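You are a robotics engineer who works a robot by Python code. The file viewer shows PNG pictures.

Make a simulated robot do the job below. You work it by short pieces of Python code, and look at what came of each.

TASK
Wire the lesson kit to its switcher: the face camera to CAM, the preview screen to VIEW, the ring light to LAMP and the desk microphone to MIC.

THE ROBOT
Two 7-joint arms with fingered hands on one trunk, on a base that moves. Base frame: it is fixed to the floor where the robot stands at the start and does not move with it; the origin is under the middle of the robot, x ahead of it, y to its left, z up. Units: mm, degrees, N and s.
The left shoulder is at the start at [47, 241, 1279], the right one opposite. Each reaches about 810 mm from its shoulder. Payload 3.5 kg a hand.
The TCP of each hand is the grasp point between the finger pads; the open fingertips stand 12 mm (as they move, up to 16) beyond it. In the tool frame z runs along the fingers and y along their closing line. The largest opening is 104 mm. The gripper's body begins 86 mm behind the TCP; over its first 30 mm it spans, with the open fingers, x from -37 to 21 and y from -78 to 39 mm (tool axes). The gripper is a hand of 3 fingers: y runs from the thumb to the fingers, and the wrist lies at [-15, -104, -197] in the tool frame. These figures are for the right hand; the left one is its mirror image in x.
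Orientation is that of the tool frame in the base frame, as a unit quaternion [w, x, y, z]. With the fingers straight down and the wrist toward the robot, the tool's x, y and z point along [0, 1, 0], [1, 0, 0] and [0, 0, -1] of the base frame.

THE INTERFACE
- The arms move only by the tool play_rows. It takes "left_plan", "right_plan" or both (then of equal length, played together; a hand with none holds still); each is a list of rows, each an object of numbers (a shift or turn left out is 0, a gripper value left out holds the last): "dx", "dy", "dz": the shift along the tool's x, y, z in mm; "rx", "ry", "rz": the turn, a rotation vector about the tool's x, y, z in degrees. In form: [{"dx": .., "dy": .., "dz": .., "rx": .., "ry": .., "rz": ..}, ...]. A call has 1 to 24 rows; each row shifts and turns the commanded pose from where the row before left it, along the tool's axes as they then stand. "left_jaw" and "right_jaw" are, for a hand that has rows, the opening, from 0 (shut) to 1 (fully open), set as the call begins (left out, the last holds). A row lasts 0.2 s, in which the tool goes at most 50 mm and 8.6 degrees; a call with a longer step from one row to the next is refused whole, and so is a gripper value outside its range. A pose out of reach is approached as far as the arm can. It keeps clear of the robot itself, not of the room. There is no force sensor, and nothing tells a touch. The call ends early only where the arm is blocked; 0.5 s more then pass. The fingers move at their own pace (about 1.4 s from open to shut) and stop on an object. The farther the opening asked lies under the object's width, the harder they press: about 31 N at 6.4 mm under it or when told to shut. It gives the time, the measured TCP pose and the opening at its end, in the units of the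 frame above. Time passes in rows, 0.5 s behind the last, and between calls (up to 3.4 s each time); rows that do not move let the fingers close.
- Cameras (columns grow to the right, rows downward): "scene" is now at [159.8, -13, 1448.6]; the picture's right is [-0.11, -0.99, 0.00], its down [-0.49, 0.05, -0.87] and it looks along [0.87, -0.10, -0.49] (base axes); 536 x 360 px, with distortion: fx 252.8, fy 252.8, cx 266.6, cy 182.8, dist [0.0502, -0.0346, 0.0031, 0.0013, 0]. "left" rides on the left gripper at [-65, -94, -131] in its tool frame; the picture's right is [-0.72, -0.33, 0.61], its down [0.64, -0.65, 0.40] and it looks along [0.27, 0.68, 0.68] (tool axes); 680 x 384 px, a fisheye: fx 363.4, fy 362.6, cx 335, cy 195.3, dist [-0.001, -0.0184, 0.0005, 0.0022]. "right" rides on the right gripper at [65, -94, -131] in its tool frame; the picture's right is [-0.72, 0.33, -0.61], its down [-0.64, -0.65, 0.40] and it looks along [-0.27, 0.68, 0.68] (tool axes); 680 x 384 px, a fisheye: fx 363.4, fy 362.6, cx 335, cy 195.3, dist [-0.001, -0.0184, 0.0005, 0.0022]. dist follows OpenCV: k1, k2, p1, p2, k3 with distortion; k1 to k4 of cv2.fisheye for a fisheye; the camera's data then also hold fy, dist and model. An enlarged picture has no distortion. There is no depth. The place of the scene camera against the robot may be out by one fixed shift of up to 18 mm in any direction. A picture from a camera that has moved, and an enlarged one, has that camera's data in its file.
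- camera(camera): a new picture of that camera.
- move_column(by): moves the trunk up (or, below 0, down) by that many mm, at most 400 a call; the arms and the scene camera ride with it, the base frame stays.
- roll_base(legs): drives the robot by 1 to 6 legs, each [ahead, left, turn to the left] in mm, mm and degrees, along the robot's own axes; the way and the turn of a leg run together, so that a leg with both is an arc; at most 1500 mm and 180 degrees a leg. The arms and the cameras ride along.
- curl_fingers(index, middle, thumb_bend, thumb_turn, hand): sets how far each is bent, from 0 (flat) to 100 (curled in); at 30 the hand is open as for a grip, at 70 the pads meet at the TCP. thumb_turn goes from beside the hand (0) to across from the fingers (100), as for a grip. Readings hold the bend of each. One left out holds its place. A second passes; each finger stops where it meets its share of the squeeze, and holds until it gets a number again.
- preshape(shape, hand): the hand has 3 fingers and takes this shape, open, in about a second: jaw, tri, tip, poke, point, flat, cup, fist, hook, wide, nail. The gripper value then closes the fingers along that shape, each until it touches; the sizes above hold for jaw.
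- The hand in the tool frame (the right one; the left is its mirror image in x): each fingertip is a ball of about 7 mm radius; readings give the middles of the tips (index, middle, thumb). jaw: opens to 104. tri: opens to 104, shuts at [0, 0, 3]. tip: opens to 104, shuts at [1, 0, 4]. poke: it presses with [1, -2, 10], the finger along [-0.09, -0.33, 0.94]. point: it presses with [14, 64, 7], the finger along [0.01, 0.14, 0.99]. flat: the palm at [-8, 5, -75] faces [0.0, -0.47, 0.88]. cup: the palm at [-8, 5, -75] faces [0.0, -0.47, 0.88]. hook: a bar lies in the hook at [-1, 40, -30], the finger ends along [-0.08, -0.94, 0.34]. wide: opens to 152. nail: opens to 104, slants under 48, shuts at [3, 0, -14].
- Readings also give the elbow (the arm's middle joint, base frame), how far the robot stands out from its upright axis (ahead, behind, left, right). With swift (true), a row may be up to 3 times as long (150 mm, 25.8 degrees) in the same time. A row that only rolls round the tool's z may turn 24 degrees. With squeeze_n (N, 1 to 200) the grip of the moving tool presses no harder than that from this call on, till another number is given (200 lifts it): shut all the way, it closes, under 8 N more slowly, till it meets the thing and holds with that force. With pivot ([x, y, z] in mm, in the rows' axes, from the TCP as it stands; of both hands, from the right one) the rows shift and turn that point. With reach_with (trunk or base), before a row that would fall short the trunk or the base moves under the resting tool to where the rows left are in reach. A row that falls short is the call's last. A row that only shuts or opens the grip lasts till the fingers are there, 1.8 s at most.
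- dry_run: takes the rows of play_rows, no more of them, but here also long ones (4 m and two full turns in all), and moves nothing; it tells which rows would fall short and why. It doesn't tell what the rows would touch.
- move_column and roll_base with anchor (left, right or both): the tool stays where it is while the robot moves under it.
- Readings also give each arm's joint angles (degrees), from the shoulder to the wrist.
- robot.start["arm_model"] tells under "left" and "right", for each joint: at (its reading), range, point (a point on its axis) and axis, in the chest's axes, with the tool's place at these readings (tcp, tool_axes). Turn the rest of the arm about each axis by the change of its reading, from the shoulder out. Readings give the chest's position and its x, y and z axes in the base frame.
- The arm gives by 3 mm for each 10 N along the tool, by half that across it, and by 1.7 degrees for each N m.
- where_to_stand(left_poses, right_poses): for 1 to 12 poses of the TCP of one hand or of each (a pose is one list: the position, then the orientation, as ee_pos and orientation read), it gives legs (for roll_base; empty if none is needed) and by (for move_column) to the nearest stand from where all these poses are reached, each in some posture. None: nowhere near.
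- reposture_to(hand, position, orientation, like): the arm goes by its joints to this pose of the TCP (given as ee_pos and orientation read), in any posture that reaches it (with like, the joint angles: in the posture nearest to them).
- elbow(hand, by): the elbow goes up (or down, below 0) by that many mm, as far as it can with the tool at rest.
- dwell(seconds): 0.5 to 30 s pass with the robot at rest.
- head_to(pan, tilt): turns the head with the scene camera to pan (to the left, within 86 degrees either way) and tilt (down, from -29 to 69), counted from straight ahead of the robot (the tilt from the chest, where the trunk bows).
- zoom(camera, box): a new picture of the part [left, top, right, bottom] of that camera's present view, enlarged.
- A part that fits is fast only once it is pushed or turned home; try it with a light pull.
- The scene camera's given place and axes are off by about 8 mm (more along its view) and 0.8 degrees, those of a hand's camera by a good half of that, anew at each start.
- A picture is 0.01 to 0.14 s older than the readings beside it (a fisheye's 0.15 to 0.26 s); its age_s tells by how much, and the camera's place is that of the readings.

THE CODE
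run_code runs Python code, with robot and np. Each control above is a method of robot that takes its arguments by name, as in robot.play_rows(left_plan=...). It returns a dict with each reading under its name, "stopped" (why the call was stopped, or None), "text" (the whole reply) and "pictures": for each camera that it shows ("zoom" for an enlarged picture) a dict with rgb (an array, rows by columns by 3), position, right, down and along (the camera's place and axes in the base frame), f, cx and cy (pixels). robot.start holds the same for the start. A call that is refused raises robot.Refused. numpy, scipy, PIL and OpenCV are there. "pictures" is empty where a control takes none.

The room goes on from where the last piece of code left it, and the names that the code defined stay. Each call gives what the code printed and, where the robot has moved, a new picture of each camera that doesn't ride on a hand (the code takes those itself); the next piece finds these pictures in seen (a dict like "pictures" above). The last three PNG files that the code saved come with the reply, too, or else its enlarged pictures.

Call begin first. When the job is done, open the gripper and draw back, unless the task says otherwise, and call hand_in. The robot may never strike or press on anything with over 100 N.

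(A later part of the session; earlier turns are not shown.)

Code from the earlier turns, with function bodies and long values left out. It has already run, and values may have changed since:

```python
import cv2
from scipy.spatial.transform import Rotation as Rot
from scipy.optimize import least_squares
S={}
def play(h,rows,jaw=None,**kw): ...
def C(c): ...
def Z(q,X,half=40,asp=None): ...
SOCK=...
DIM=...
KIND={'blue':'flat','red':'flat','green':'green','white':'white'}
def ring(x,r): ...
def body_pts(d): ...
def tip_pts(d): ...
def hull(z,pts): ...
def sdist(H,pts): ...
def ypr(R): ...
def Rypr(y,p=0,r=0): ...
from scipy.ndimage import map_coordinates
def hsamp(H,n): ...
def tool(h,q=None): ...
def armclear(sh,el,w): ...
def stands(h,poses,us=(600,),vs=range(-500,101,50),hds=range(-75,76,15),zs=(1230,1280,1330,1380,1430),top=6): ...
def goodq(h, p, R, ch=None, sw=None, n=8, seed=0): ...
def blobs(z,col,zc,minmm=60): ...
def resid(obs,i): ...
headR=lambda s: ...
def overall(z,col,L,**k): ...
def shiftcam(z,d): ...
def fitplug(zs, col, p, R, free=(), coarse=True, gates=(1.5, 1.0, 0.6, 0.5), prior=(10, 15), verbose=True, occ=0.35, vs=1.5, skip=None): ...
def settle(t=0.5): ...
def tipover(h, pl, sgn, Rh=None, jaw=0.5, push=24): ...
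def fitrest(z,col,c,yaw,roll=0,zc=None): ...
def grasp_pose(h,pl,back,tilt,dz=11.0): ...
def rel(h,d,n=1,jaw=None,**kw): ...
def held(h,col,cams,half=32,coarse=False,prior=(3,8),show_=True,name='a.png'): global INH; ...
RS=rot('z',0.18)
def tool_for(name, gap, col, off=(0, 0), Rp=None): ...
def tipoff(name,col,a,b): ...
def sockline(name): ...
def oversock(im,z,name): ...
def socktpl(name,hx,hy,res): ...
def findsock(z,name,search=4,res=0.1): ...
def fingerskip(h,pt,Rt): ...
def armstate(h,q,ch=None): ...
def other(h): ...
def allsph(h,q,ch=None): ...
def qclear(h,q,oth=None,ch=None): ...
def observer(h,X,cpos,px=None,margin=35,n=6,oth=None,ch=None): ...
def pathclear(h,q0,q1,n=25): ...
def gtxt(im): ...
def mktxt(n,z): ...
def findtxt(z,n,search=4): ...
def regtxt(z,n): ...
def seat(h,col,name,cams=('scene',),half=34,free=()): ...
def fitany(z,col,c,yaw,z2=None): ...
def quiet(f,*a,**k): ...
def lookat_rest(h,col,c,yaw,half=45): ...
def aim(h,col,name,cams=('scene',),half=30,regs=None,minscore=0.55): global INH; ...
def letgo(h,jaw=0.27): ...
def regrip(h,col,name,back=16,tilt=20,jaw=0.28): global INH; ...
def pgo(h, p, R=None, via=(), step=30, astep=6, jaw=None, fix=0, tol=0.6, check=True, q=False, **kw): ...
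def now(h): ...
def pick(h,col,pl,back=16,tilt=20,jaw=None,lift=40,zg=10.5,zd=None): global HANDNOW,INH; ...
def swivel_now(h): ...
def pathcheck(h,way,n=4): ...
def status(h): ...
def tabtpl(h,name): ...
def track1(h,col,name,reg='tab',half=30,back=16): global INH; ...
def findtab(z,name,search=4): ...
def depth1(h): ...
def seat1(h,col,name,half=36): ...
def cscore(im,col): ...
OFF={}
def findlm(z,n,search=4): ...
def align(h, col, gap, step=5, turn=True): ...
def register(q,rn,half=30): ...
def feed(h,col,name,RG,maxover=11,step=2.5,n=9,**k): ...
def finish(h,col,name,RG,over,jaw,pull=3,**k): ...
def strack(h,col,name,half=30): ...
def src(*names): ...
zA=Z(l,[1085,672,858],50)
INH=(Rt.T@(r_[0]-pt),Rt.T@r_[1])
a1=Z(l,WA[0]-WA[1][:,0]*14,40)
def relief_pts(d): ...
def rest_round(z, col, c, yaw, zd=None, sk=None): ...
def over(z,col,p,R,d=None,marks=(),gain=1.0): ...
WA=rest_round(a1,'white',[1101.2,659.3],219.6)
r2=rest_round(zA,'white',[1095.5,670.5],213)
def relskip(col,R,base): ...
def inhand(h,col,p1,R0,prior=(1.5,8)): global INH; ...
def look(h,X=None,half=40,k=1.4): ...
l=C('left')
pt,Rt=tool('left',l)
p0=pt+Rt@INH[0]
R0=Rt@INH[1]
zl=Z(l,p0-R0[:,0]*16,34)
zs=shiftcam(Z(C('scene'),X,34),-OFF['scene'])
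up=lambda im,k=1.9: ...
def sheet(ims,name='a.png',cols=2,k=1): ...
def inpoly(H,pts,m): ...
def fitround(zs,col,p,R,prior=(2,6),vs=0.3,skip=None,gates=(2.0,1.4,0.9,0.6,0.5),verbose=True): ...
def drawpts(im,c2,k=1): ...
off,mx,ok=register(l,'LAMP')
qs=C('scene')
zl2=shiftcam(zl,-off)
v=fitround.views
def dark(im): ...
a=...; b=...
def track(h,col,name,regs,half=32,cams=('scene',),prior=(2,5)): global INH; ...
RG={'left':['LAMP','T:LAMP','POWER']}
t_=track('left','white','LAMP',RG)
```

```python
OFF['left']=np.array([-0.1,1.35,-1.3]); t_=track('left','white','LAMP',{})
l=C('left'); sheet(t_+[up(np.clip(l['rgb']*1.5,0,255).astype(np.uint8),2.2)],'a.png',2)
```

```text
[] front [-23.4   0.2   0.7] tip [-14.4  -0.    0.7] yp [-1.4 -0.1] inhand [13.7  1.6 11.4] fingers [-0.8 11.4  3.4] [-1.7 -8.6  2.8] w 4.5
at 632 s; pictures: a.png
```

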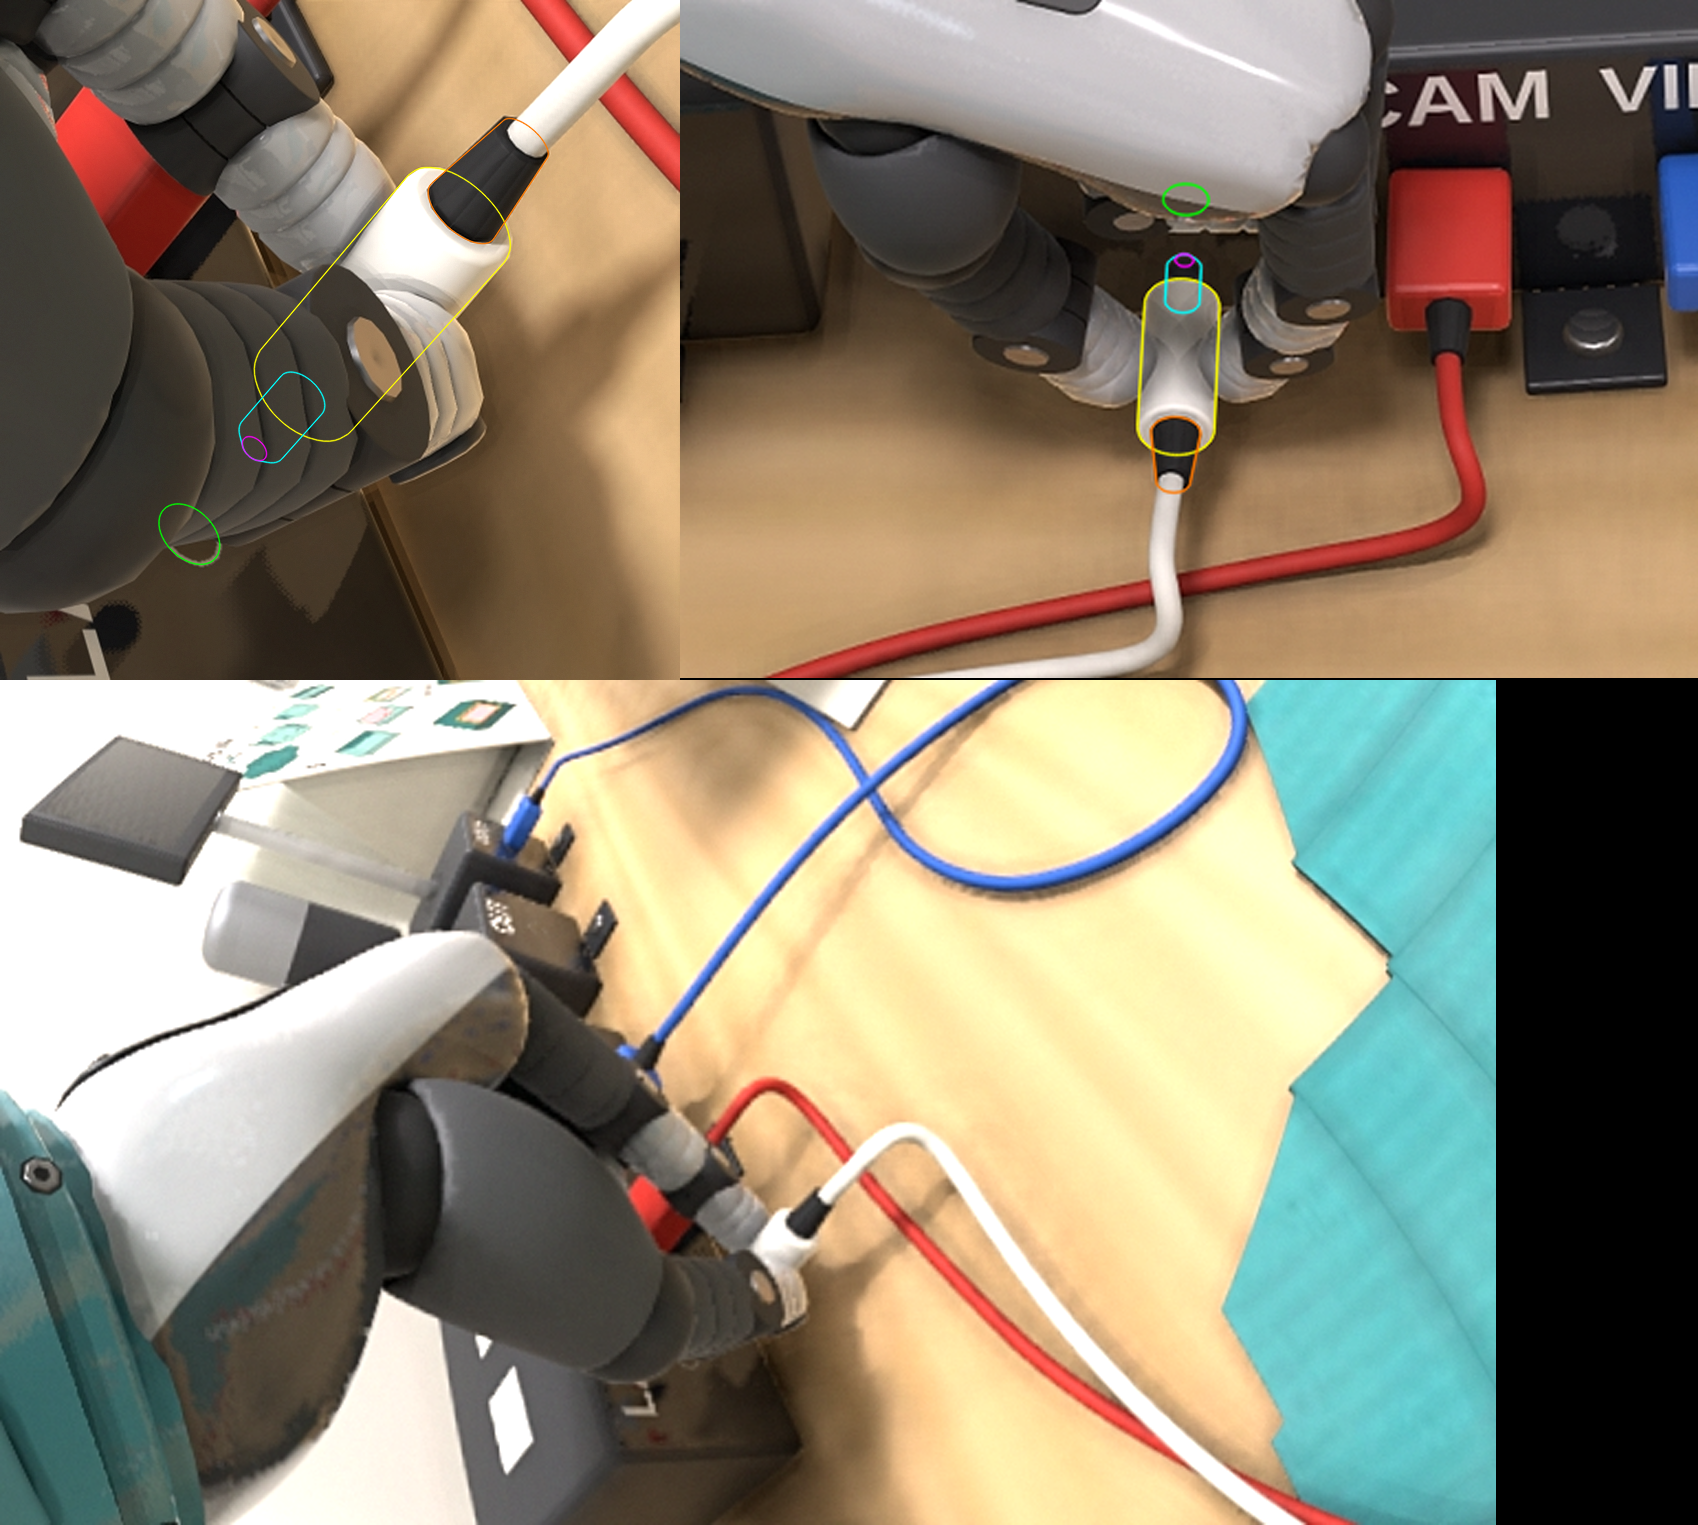

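```python
def strk(h,col,name,half=32):
    # own camera floats; the scene camera gives v and the mix of u and z; z is taken as on the socket axis
    global INH
    d=DIM[KIND[col]]; l=C(h); pt,Rt=tool(h,l); p0=pt+Rt@INH[0]-OFF[h]; R0=Rt@INH[1]; X=p0-R0[:,0]*(d['L']-d['tl'])/2
    z=shiftcam(Z(C('scene'),X,half),-OFF['scene']); zl=shiftcam(Z(l,X,half),-OFF[h])
    a,b=fitround([z,zl],col,p0,R0,prior=(2,4),vs=1.2,skip=fingerskip(h,pt-OFF[h],Rt),verbose=False,gates=(2.5,1.6,1.0,0.6,0.5)); vs=fitround.views
    sh=vs[1]['position']-zl['position']; inh=Rt.T@(a-sh+OFF[h]-pt)
    r=a-z['position']; r/=np.linalg.norm(r); f=a-SOCK[name]; f0=f-r*f[2]/r[2]; ft=np.array(S[h+'_fingertips'])
    strk.front=f0; strk.raw=f; strk.yp=ypr(b)[:2]; strk.inh=inh
    print('front',f0.round(1),'raw',f.round(1),'yp',ypr(b)[:2].round(1),'inhand',inh.round(1),'tool',(now(h)[0]-SOCK[name]).round(1),'fingers',ft[0],ft[2],'w',S[h+'_width'])
    return [over(vs[1],col,a,b,gain=1.2),up(oversock(over(vs[0],col,a,b,gain=1.2),vs[0],name))]
t_=strk('left','white','LAMP')
rel('left',[12,0,-0.4],n=4); settle(); t_=strk('left','white','LAMP')
for i in range(3):
    rel('left',[2.5,0,0],n=2); settle(); t_=strk('left','white','LAMP')
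sheet(t_,'a.png',2)
```

```text
front [-22.5   0.3   0. ] raw [-23.7   0.1   1.3] yp [-1.3  0. ] inhand [13.5  1.3 11.1] tool [-40.    2.9   7.5] fingers [-0.8 11.4  3.4] [-1.7 -8.6  2.8] w 4.5
front [-11.4  -0.3   0. ] raw [-12.8  -0.5   1.5] yp [-1.5  0.7] inhand [13.   0.7 10.4] tool [-28.1   1.6   6.8] fingers [-0.8 11.4  3.4] [-1.7 -8.6  2.8] w 4.5
front [-9.4 -0.3  0. ] raw [-10.6  -0.4   1.2] yp [-1.5  0.9] inhand [13.1  0.9 10.7] tool [-25.5   2.3   7.2] fingers [-0.8 11.4  3.4] [-1.7 -8.6  2.8] w 4.5
front [-7.  0. -0.] raw [-8.7 -0.2  1.7] yp [-0.5 -3.2] inhand [12.4  1.   9.5] tool [-22.9   1.5   7.2] fingers [-0.2 10.8  3.6] [-1.1 -8.4  2.8] w 5.5
front [-6.3 -0.1  0. ] raw [-8.3 -0.4  2. ] yp [ 0.4 -2.4] inhand [11.8  0.4  9.7] tool [-21.6   2.1   7.8] fingers [-0.2 10.8  3.6] [-1.1 -8.4  2.8] w 5.8
at 638 s; pictures: scene, a.png
```

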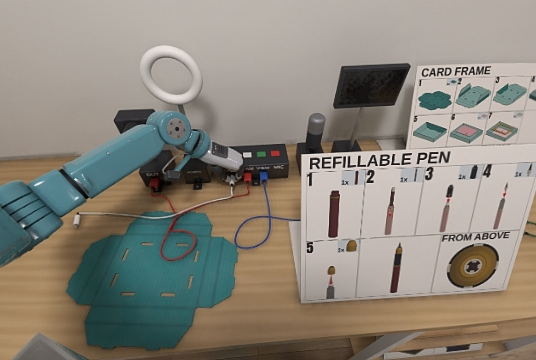

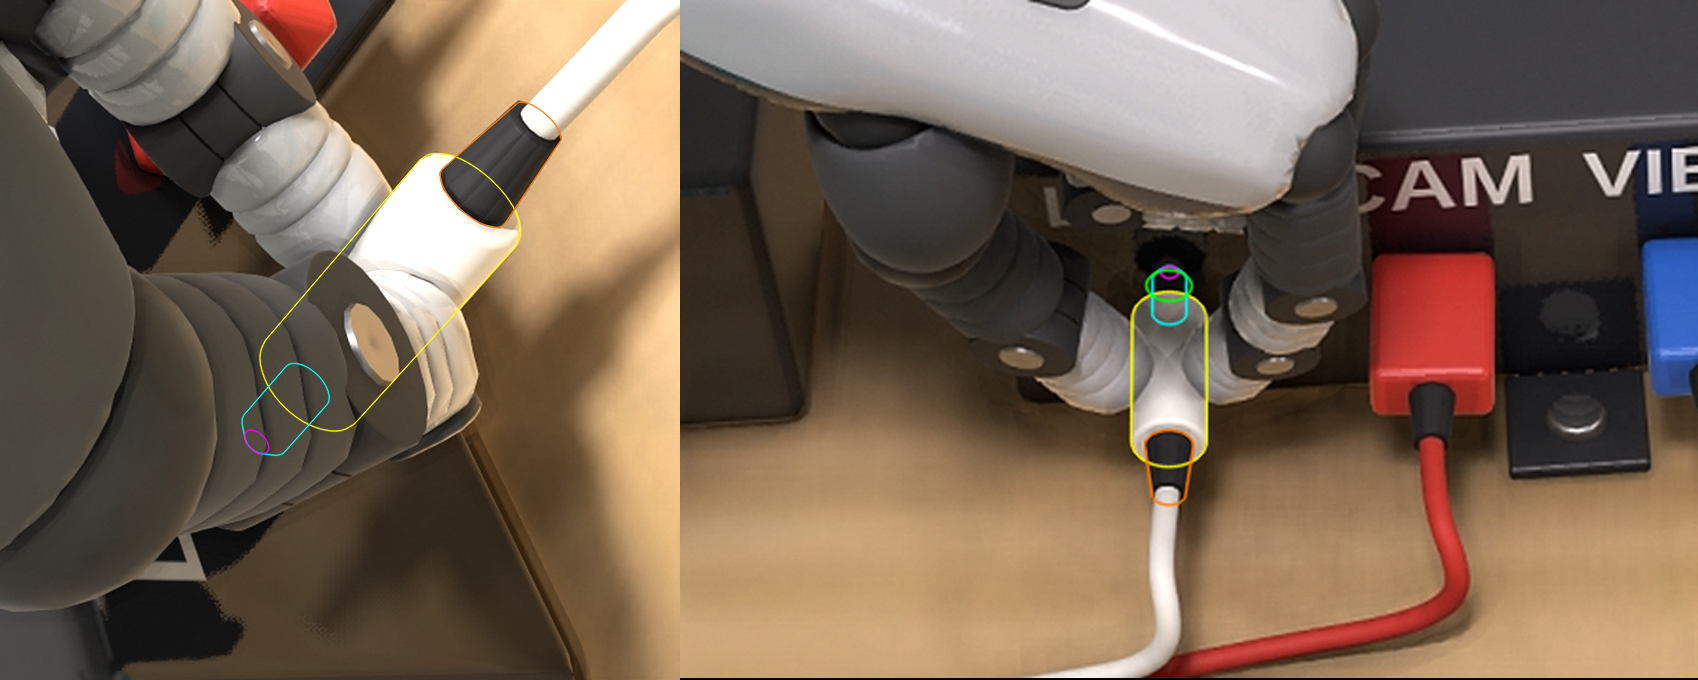

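```python
for i in range(2):
    rel('left',[2.0,0,0],n=2); settle(); t_=strk('left','white','LAMP')
sheet(t_,'a.png',2)
```

```text
front [-5.2 -0.   0. ] raw [-6.7 -0.2  1.5] yp [ 0.3 -2.9] inhand [11.   0.4  9.8] tool [-19.7   0.9   7.7] fingers [-0.2 10.8  3.6] [-1.9 -8.   3.1] w 5.2
front [ 0.  -0.1  0. ] raw [-2.6 -0.4  2.8] yp [-0.1 -5.2] inhand [10.   0.9 10.6] tool [-15.3   1.7   9.9] fingers [-1.   6.3  4.2] [ 0.  -6.   2.7] w 0.0
at 640 s; pictures: scene, a.png
```

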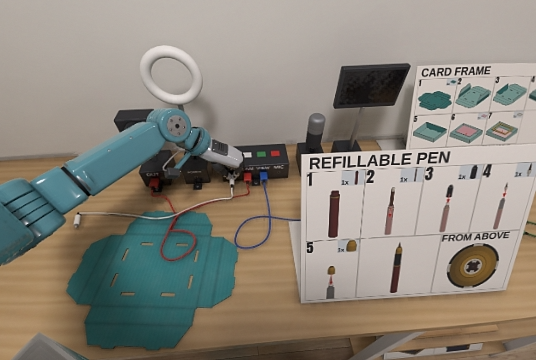

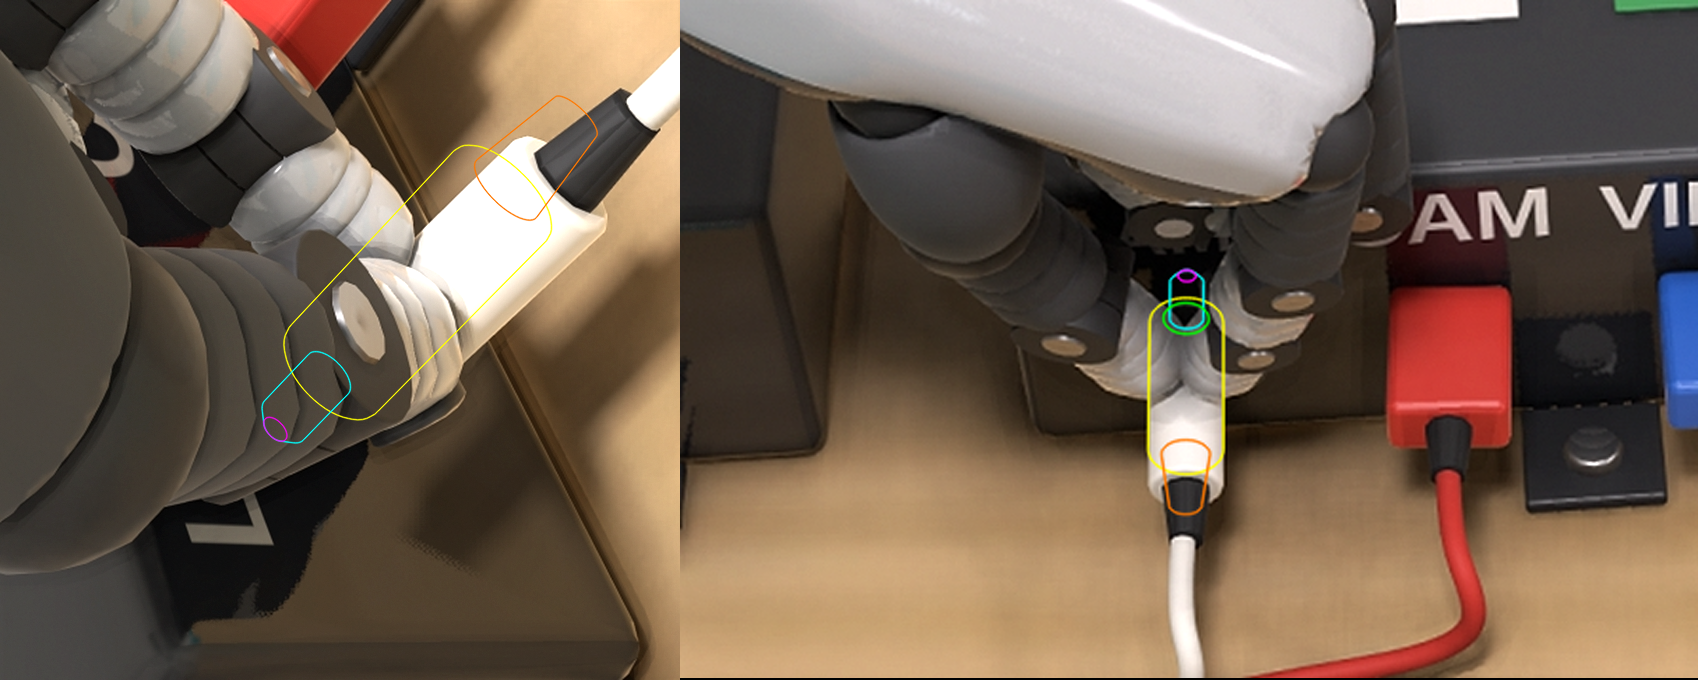

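```python
play('left',[dict(dx=0)],jaw=0.22); settle(); print(S['left_fingertips'],now('left')[0]-SOCK['LAMP'])
l=C('left'); pt,Rt=tool('left',l); X=np.array(SOCK['LAMP'])-[16,0,2]
zl=shiftcam(Z(l,X,32),-OFF['left']); zs=shiftcam(Z(C('scene'),X,32),-OFF['scene'])
best=[]
for f,pit in((-5,-8),(-4,-14),(0,0),(-6,-20)):
    R0=Rypr(0,pit); a,b=fitround([zs,zl],'white',np.array(SOCK['LAMP'])+R0[:,0]*f,R0,prior=(2,6),vs=1.0,skip=fingerskip('left',pt-OFF['left'],Rt),gates=(3,2,1.4,0.9,0.6)); best.append((sum(len(c) for c2 in fitround.pts for c in c2),a,b,fitround.views))
n,a,b,vs=max(best,key=lambda t:t[0]); print(a-SOCK['LAMP'],ypr(b))
sheet([zl['rgb'],up(np.clip(zs['rgb']*1.3,0,255).astype(np.uint8)),over(vs[1],'white',a,b),up(oversock(over(vs[0],'white',a,b,gain=1.2),vs[0],'LAMP'))],'a.png',2)
```

```text
[[-0.3, 18.9, 4.1], [8.9, -2.8, -47.0], [0.4, -20.0, 3.5]] [-15.5    1.94   7.44]
white p [1260.34  107.72  882.  ] ypr [ 0.3  -7.47] n [95, 33, 85, 34] rms [0.12, 0.22, 0.03, 0.15] shift [-0.07  0.76 -0.51]
white p [1260.49  107.74  881.84] ypr [ 0.31 -7.51] n [95, 33, 85, 34] rms [0.12, 0.22, 0.04, 0.15] shift [ 0.04  0.82 -0.63]
white p [1260.79  107.77  881.53] ypr [ 0.31 -7.52] n [95, 33, 84, 34] rms [0.12, 0.22, 0.04, 0.15] shift [ 0.27  0.93 -0.85]
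white p [1260.43  107.73  881.9 ] ypr [ 0.31 -7.51] n [95, 33, 85, 34] rms [0.12, 0.22, 0.04, 0.15] shift [-0.    0.8  -0.59]
[-7.42  0.02  1.5 ] [ 0.3  -7.47 -0.04]
at 642 s; pictures: scene, a.png
```

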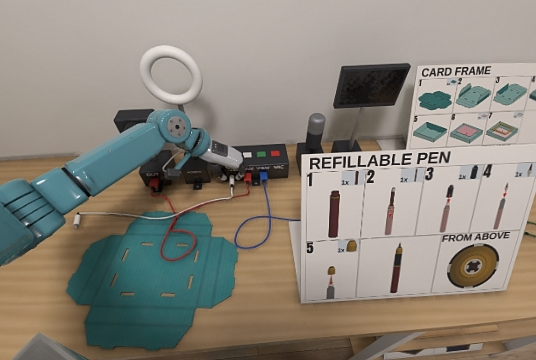

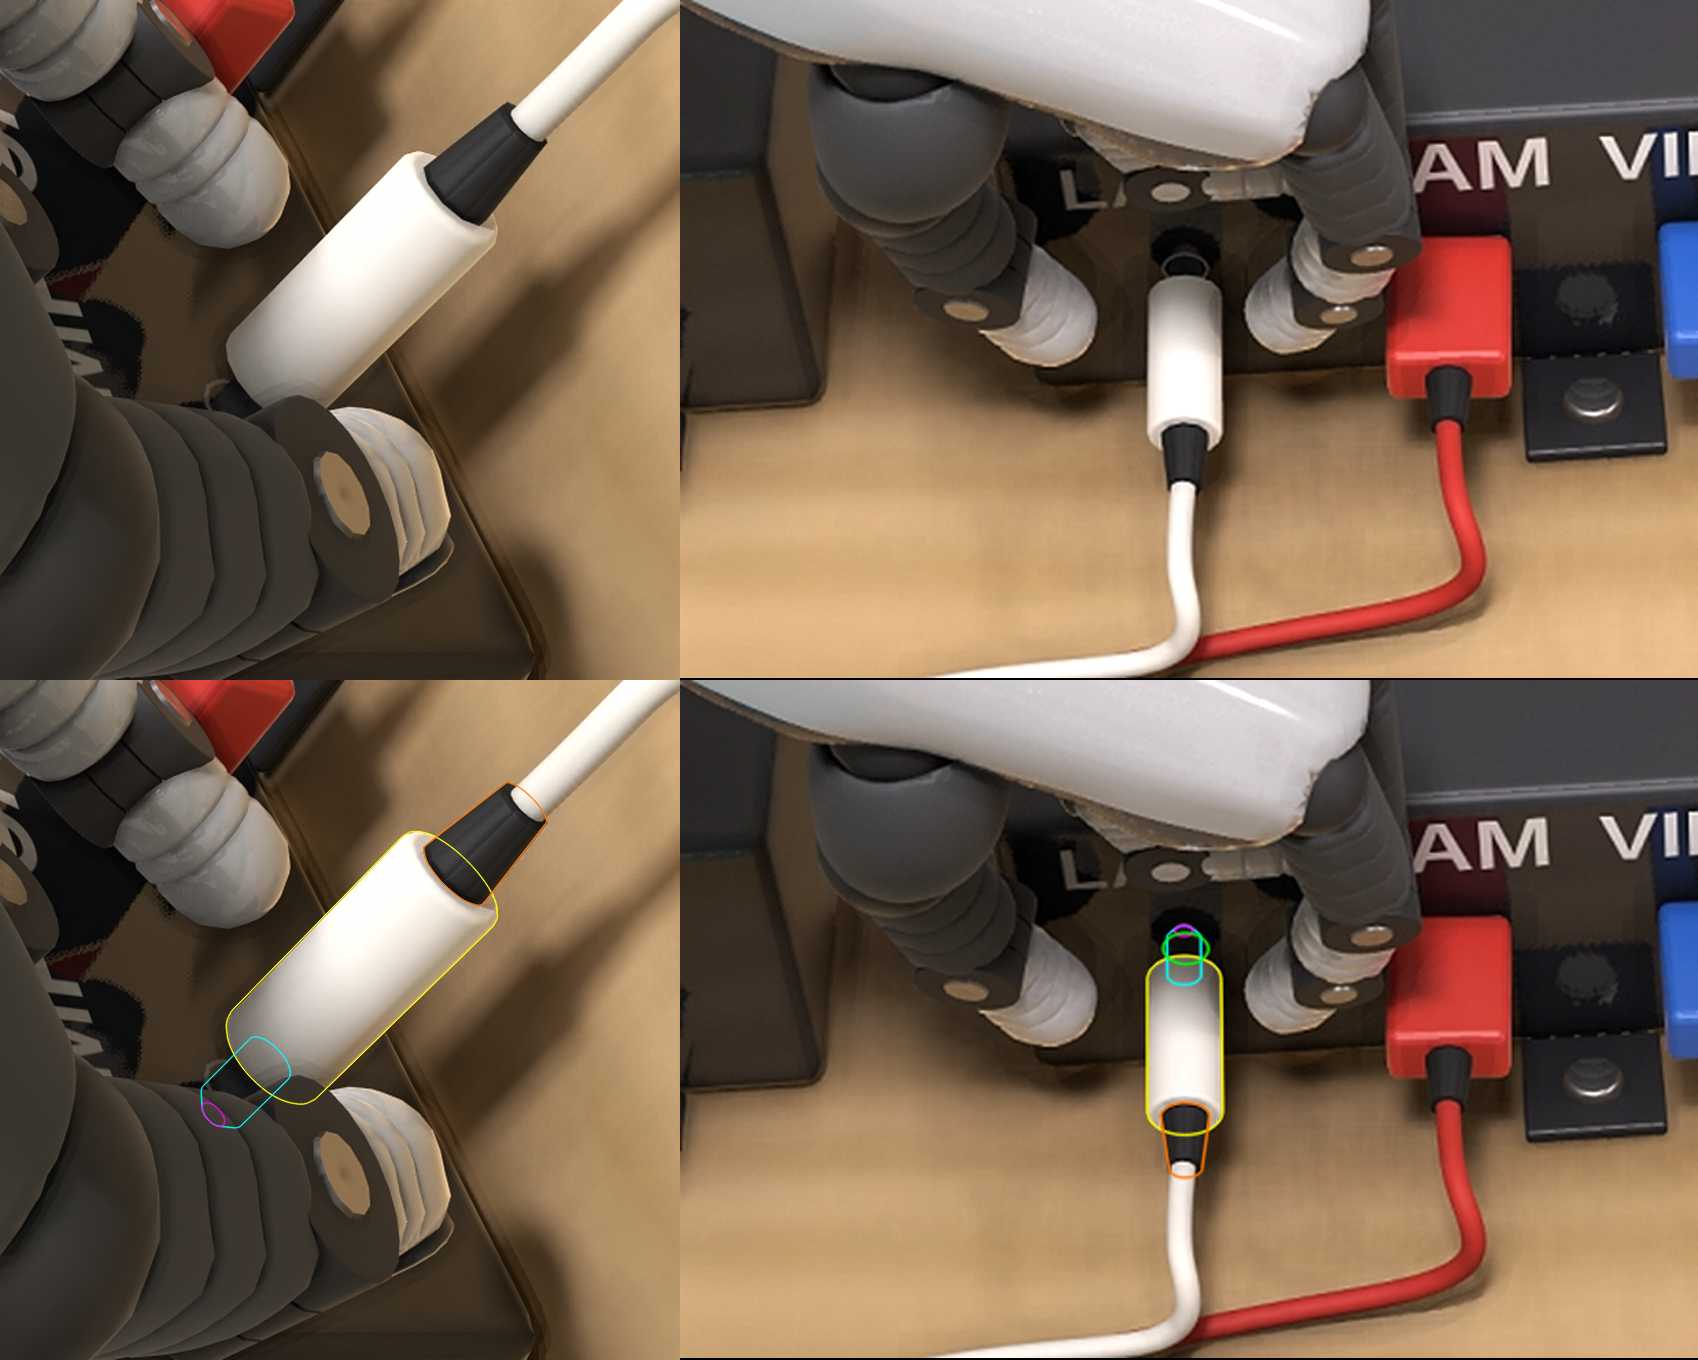

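```python
play('left',[dict(dx=0)],jaw=0.17); rel('left',[-8.5,-0.8,-8.0],n=5); settle(); print(S['left_fingertips'],now('left')[0]-SOCK['LAMP'])
l=C('left'); pt,Rt=tool('left',l); X=np.array(SOCK['LAMP'])-[16,0,2]
zl=Z(l,X,32); zs=shiftcam(Z(C('scene'),X,32),-OFF['scene'])
R0=Rypr(0.3,-7.5); a,b=fitround([zs,zl],'white',np.array(SOCK['LAMP'])+[-5.3,0,-0.8],R0,prior=(0.4,3),vs=1.5,skip=fingerskip('left',pt,Rt),gates=(3,2,1.4,0.9,0.6)); vs=fitround.views
sh=vs[1]['position']-zl['position']; INH=(Rt.T@(a-sh-pt),Rt.T@b); print(a-SOCK['LAMP'],INH[0],'pinch',INH[0]-19*INH[1][:,0])
sheet([over(vs[1],'white',a,b),up(oversock(over(vs[0],'white',a,b,gain=1.2),vs[0],'LAMP'))],'a.png',2)
```

```text
[[-0.3, 16.4, 4.1], [8.9, -2.8, -47.0], [0.1, -16.6, 3.2]] [-24.34   1.69  -0.93]
white p [1262.22  107.8   879.63] ypr [-0.24 -7.03] n [94, 33, 53, 34] rms [0.11, 0.2, 0.06, 0.11] shift [ 0.92 -0.65  0.1 ]
[-5.54  0.1  -0.87] [17.39  0.69  4.94] pinch [-1.44  0.97  2.45]
at 644 s; pictures: scene, a.png
```

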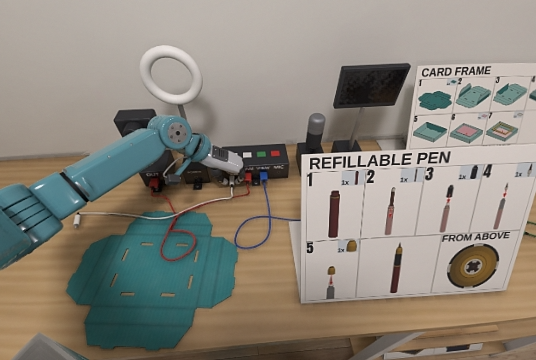

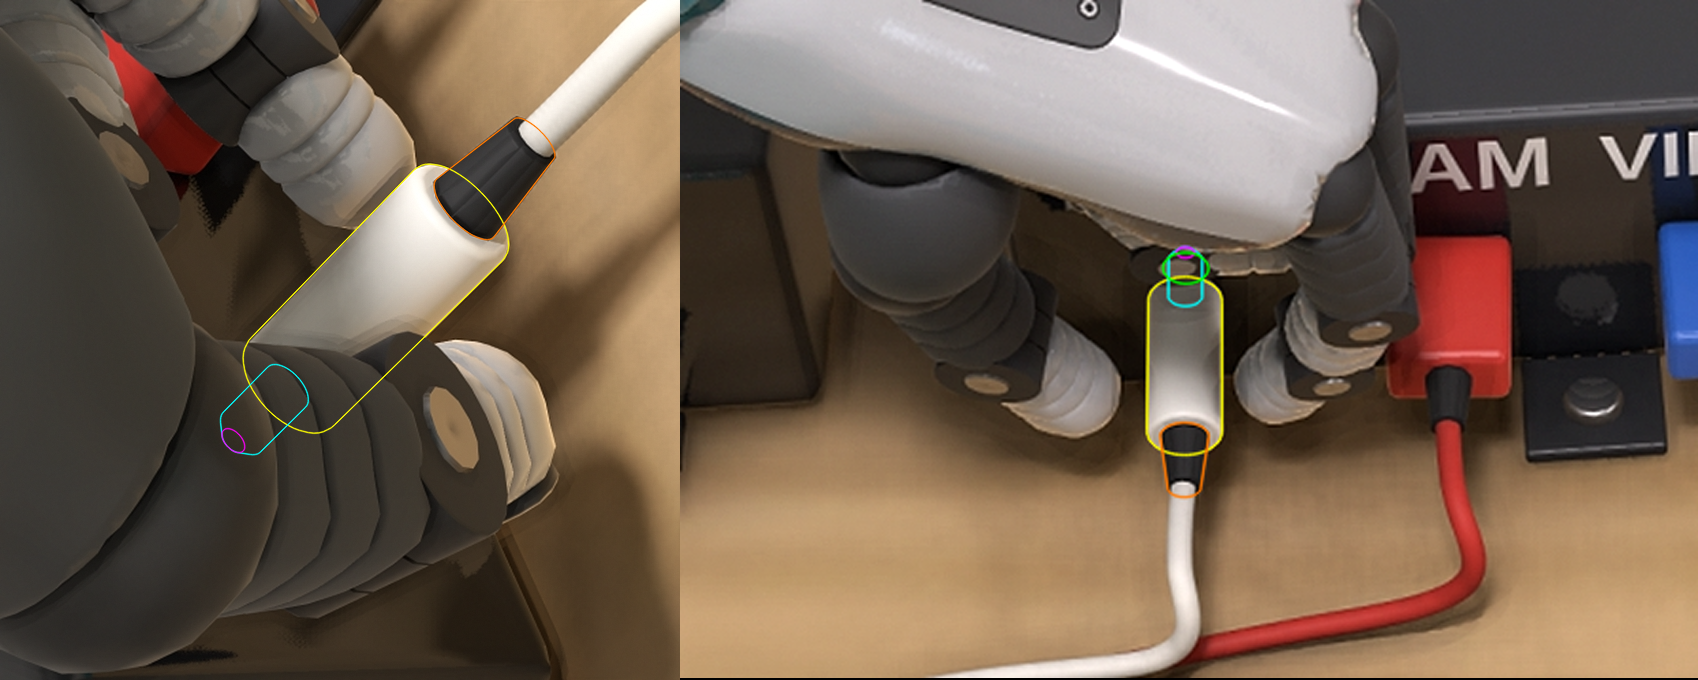

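```python
rel('left',[0.3,-0.3,-0.9]); play('left',[dict(dx=0)],jaw=0.0,squeeze_n=7); settle(1); OFF['left']=np.zeros(3); t0=strk('left','white','LAMP')
play('left',[dict(dx=0)]*3,jaw=0.0,squeeze_n=15); settle(1); t1=strk('left','white','LAMP')
sheet(t0+t1,'a.png',2)
```

```text
front [-5.7 -0.   0. ] raw [-6.  -0.1  0.3] yp [ 0.2 -6. ] inhand [17.9  0.4  3.5] tool [-24.3   1.   -0.9] fingers [-1.5 11.2  3. ] [ -0.1 -11.1   2.8] w 10.6
front [-5.7 -0.1  0. ] raw [-5.9 -0.1  0.2] yp [ 0.5 -5.2] inhand [17.9  0.5  3.3] tool [-24.3   1.   -1. ] fingers [-1.5 11.2  3. ] [  0.1 -10.1   2.1] w 10.7
at 649 s; pictures: scene, a.png
```

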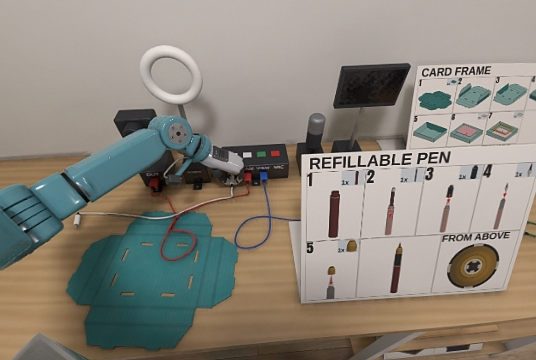

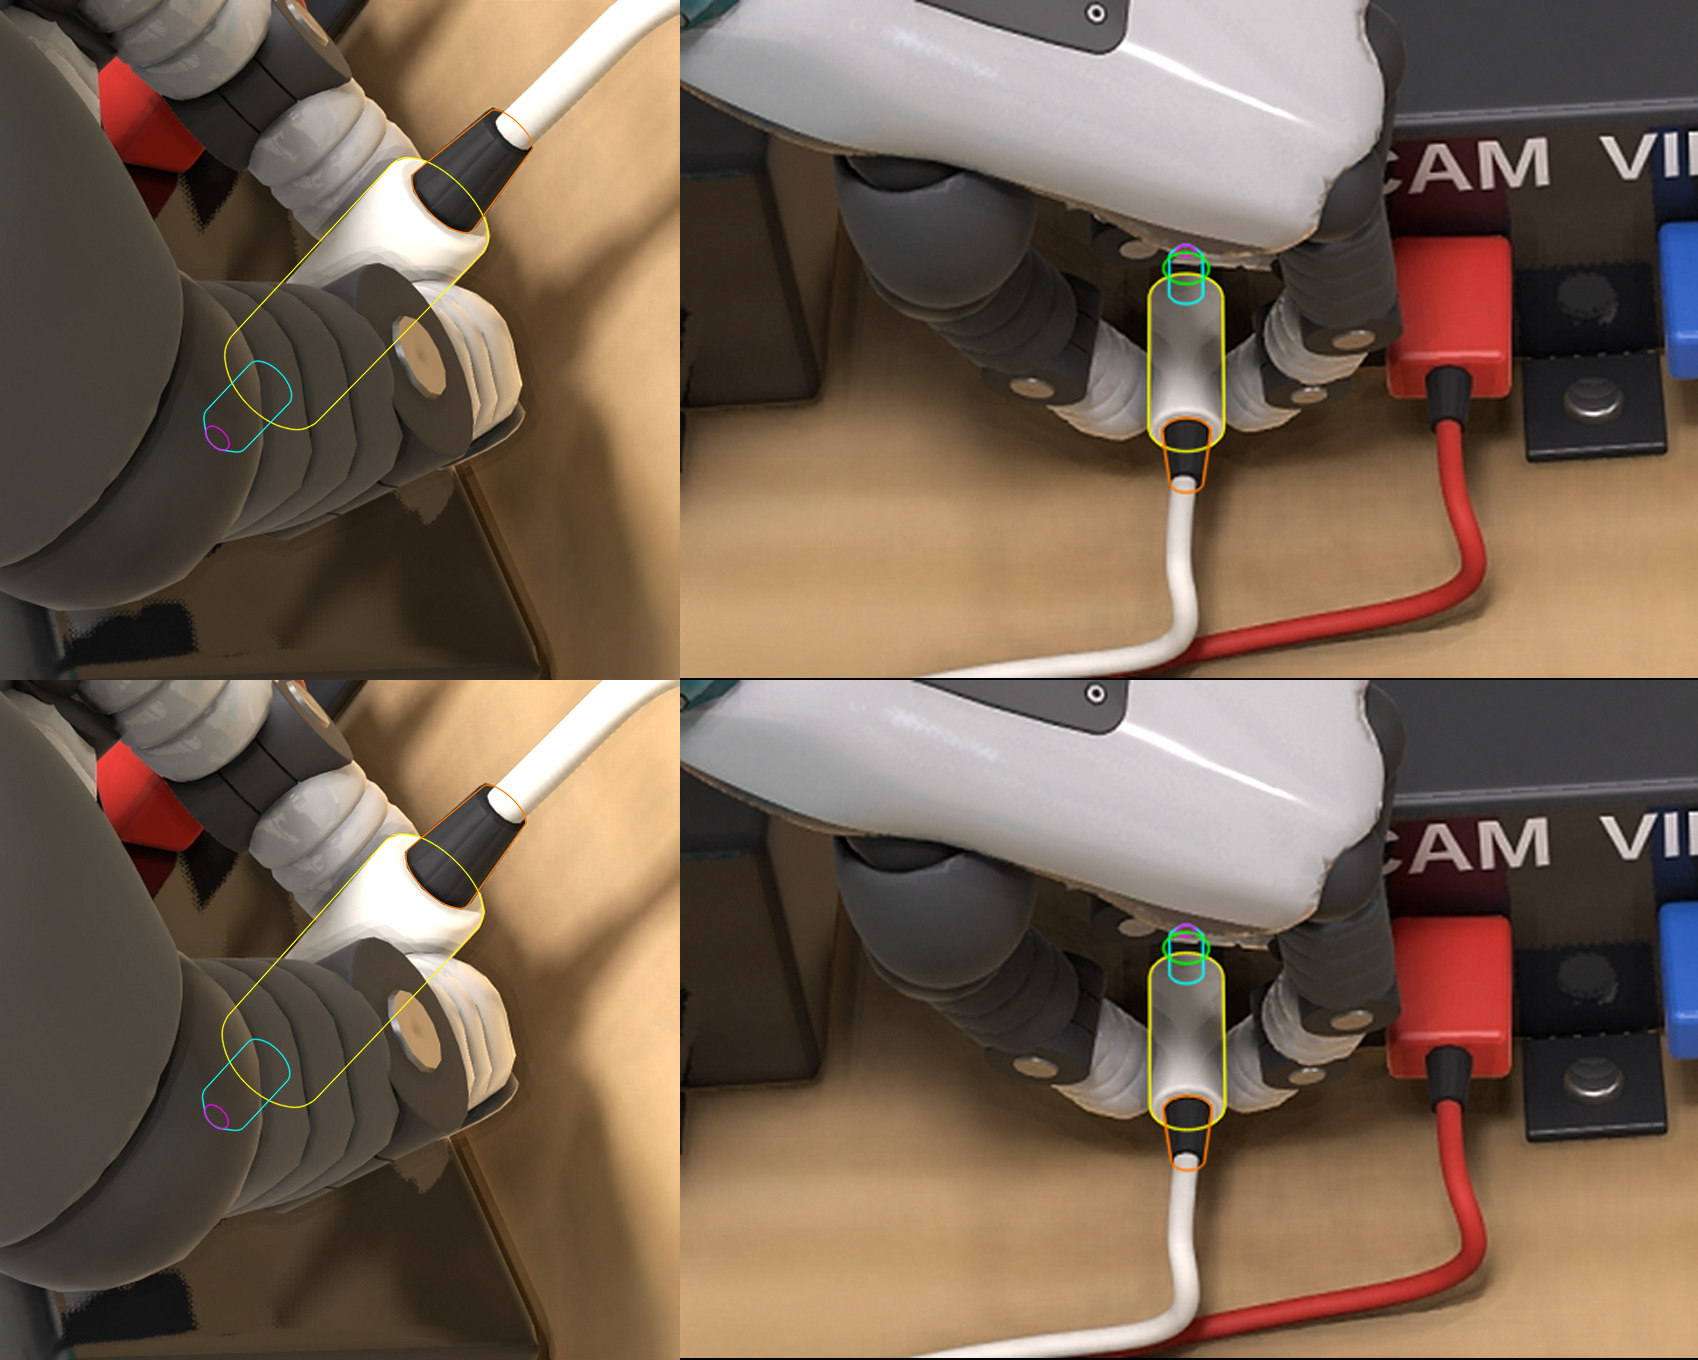

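```python
l=C('left'); pt,Rt=tool('left',l); INH=(strk.inh,Rt.T@Rypr(*strk.yp))
rel('left',[0,0,1.8]); settle(); t_=strk('left','white','LAMP'); f0=strk.front[0]; tot=0
for i in range(7):
    rel('left',[2.0,0,0],n=2); tot+=2; settle(); t_=strk('left','white','LAMP'); ov=tot-(strk.front[0]-f0); print('  over',round(ov,1))
    if strk.front[0]>-0.7 or ov>9 or S['left_width']<7: break
sheet(t_,'a.png',2)
```

```text
front [-5.2  0.   0. ] raw [-5.3  0.   0.2] yp [ 0.4 -1.9] inhand [17.5  0.4  4.1] tool [-24.2   2.6  -0.9] fingers [-1.5 11.2  3. ] [  0.1 -10.1   2.1] w 10.7
front [-5.2 -0.   0. ] raw [-6.2 -0.1  1.1] yp [ 0.5 -3. ] inhand [17.   0.3  3.5] tool [-24.3   1.3  -0.1] fingers [-1.5 11.2  3. ] [-0.8 -9.6  2.1] w 10.7
  over 2.0
front [-5.1  0.1  0. ] raw [-6.2 -0.1  1.2] yp [ 0.5 -2.2] inhand [16.4  0.2  3.6] tool [-23.4   1.2   0.6] fingers [-1.5 11.2  3. ] [-0.8 -9.6  2.1] w 10.7
  over 3.9
front [-4.3 -0.2  0. ] raw [-5.1 -0.3  0.9] yp [ 1.6 -3.4] inhand [15.9 -0.5  2.6] tool [-21.5  -0.2   0.1] fingers [-1.   9.9  2.3] [ -0.4 -10.    1.7] w 10.5
  over 5.1
front [-3.8 -0.2  0. ] raw [-4.4 -0.3  0.6] yp [ 1.8 -3.3] inhand [15.8 -0.3  3. ] tool [-20.9   0.2  -0.6] fingers [-1.   9.9  2.3] [ -0.4 -10.    1.7] w 10.5
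  over 6.6
front [ 0.5 -0.2  0. ] raw [-0.1 -0.2  0.6] yp [ 0.7 -1.6] inhand [16.2 -0.5  4. ] tool [-17.7   0.4   0.2] fingers [-1.   9.9  2.3] [ -1.2 -10.9   3.5] w 9.4
  over 4.3
at 656 s; pictures: scene, a.png
```

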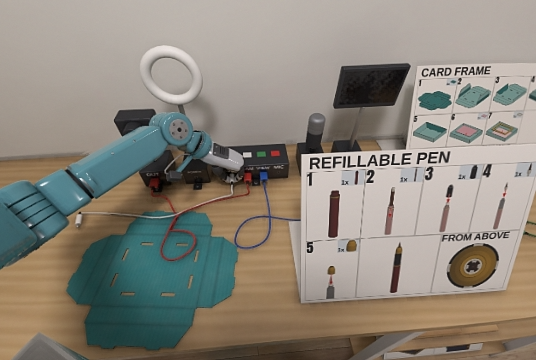

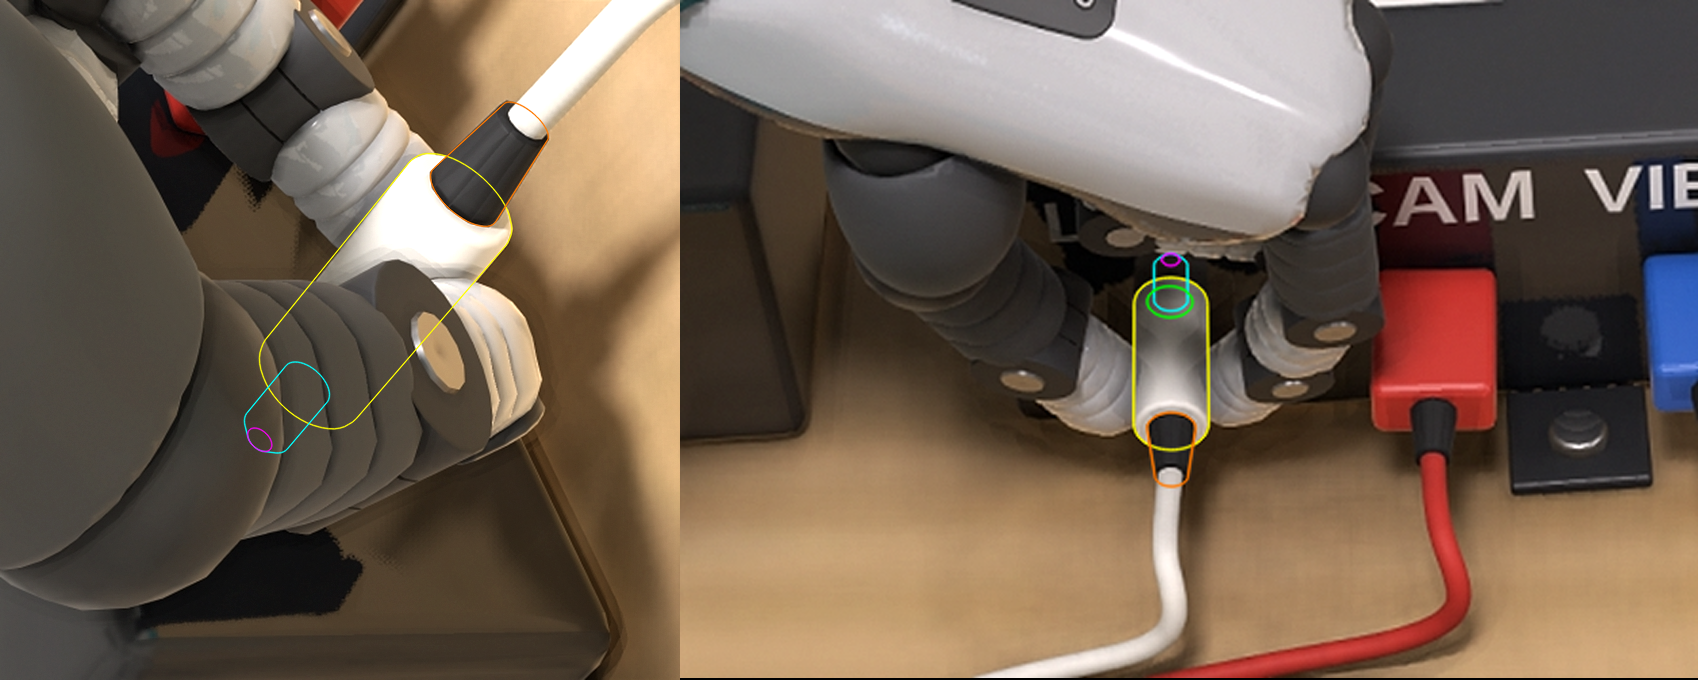

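```python
INH=(strk.inh,INH[1])
for d in(1.5,-5.0,-3.0): rel('left',[d,0,0],n=3); settle(); print(d,end=' '); t_=strk('left','white','LAMP')
rel('left',[5,0,0],n=3); rel('left',[-2,0,0],n=2); play('left',[dict(dx=0)],jaw=0.18); settle(); print('w',S['left_width'])
rel('left',[-8,0,28],n=5); rel('left',[-25,0,25],n=4); settle()
def seatr(h,col,name,cams=('scene',),half=36):
    d=DIM[KIND[col]]; X=np.array(SOCK[name]); zs=[regtxt(Z(C(c),X+[-10,0,6],half),name) for c in((h,) if h else ())+tuple(cams)]
    a,b=fitround(zs,col,X,RS,prior=(3,5),vs=0.05); print('front - socket',a-X)
    ims=[over(z,col,a,b,gain=1.2) for z in fitround.views]+[np.clip(z['rgb']*1.3,0,255).astype(np.uint8) for z in zs]
    return [im if im.shape[0]>600 else up(im) for im in ims]
sheet(seatr('left','white','LAMP'),'a.png',2)
```

```text
1.5 front [ 0.8 -0.1  0. ] raw [ 0.2 -0.1  0.6] yp [ 0.4 -1.3] inhand [15.9 -0.7  3.7] tool [-17.2   0.3   0.2] fingers [-1.   9.9  2.3] [ -1.2 -10.9   3.5] w 9.4
-5.0 front [0.9 0.1 0. ] raw [ 0.  -0.   0.9] yp [-0.3 -0.7] inhand [17.2 -0.1  4.2] tool [-17.9   1.    0.6] fingers [-1.   9.9  2.3] [ 0.1 -9.4  2.9] w 9.3
-3.0 front [ 0.6 -0.   0. ] raw [-0.6 -0.2  1.3] yp [-1.2 -0.2] inhand [17.9  0.2  4.2] tool [-19.8   1.4   0. ] fingers [-1.   9.9  2.3] [ 1.3 -9.4  2.1] w 9.2
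w 18.8
LAMP label off [-1.1 -2. ] 0.62
LAMP label off [ 0.55 -0.05] 0.87
white p [1267.4   107.84  881.05] ypr [ 0.34 -0.8 ] n [75, 34, 79, 32] rms [0.18, 0.1, 0.15, 0.14] shift [-0.01  0.01 -0.01]
front - socket [-0.36  0.14  0.55]
at 666 s; pictures: scene, a.png
```

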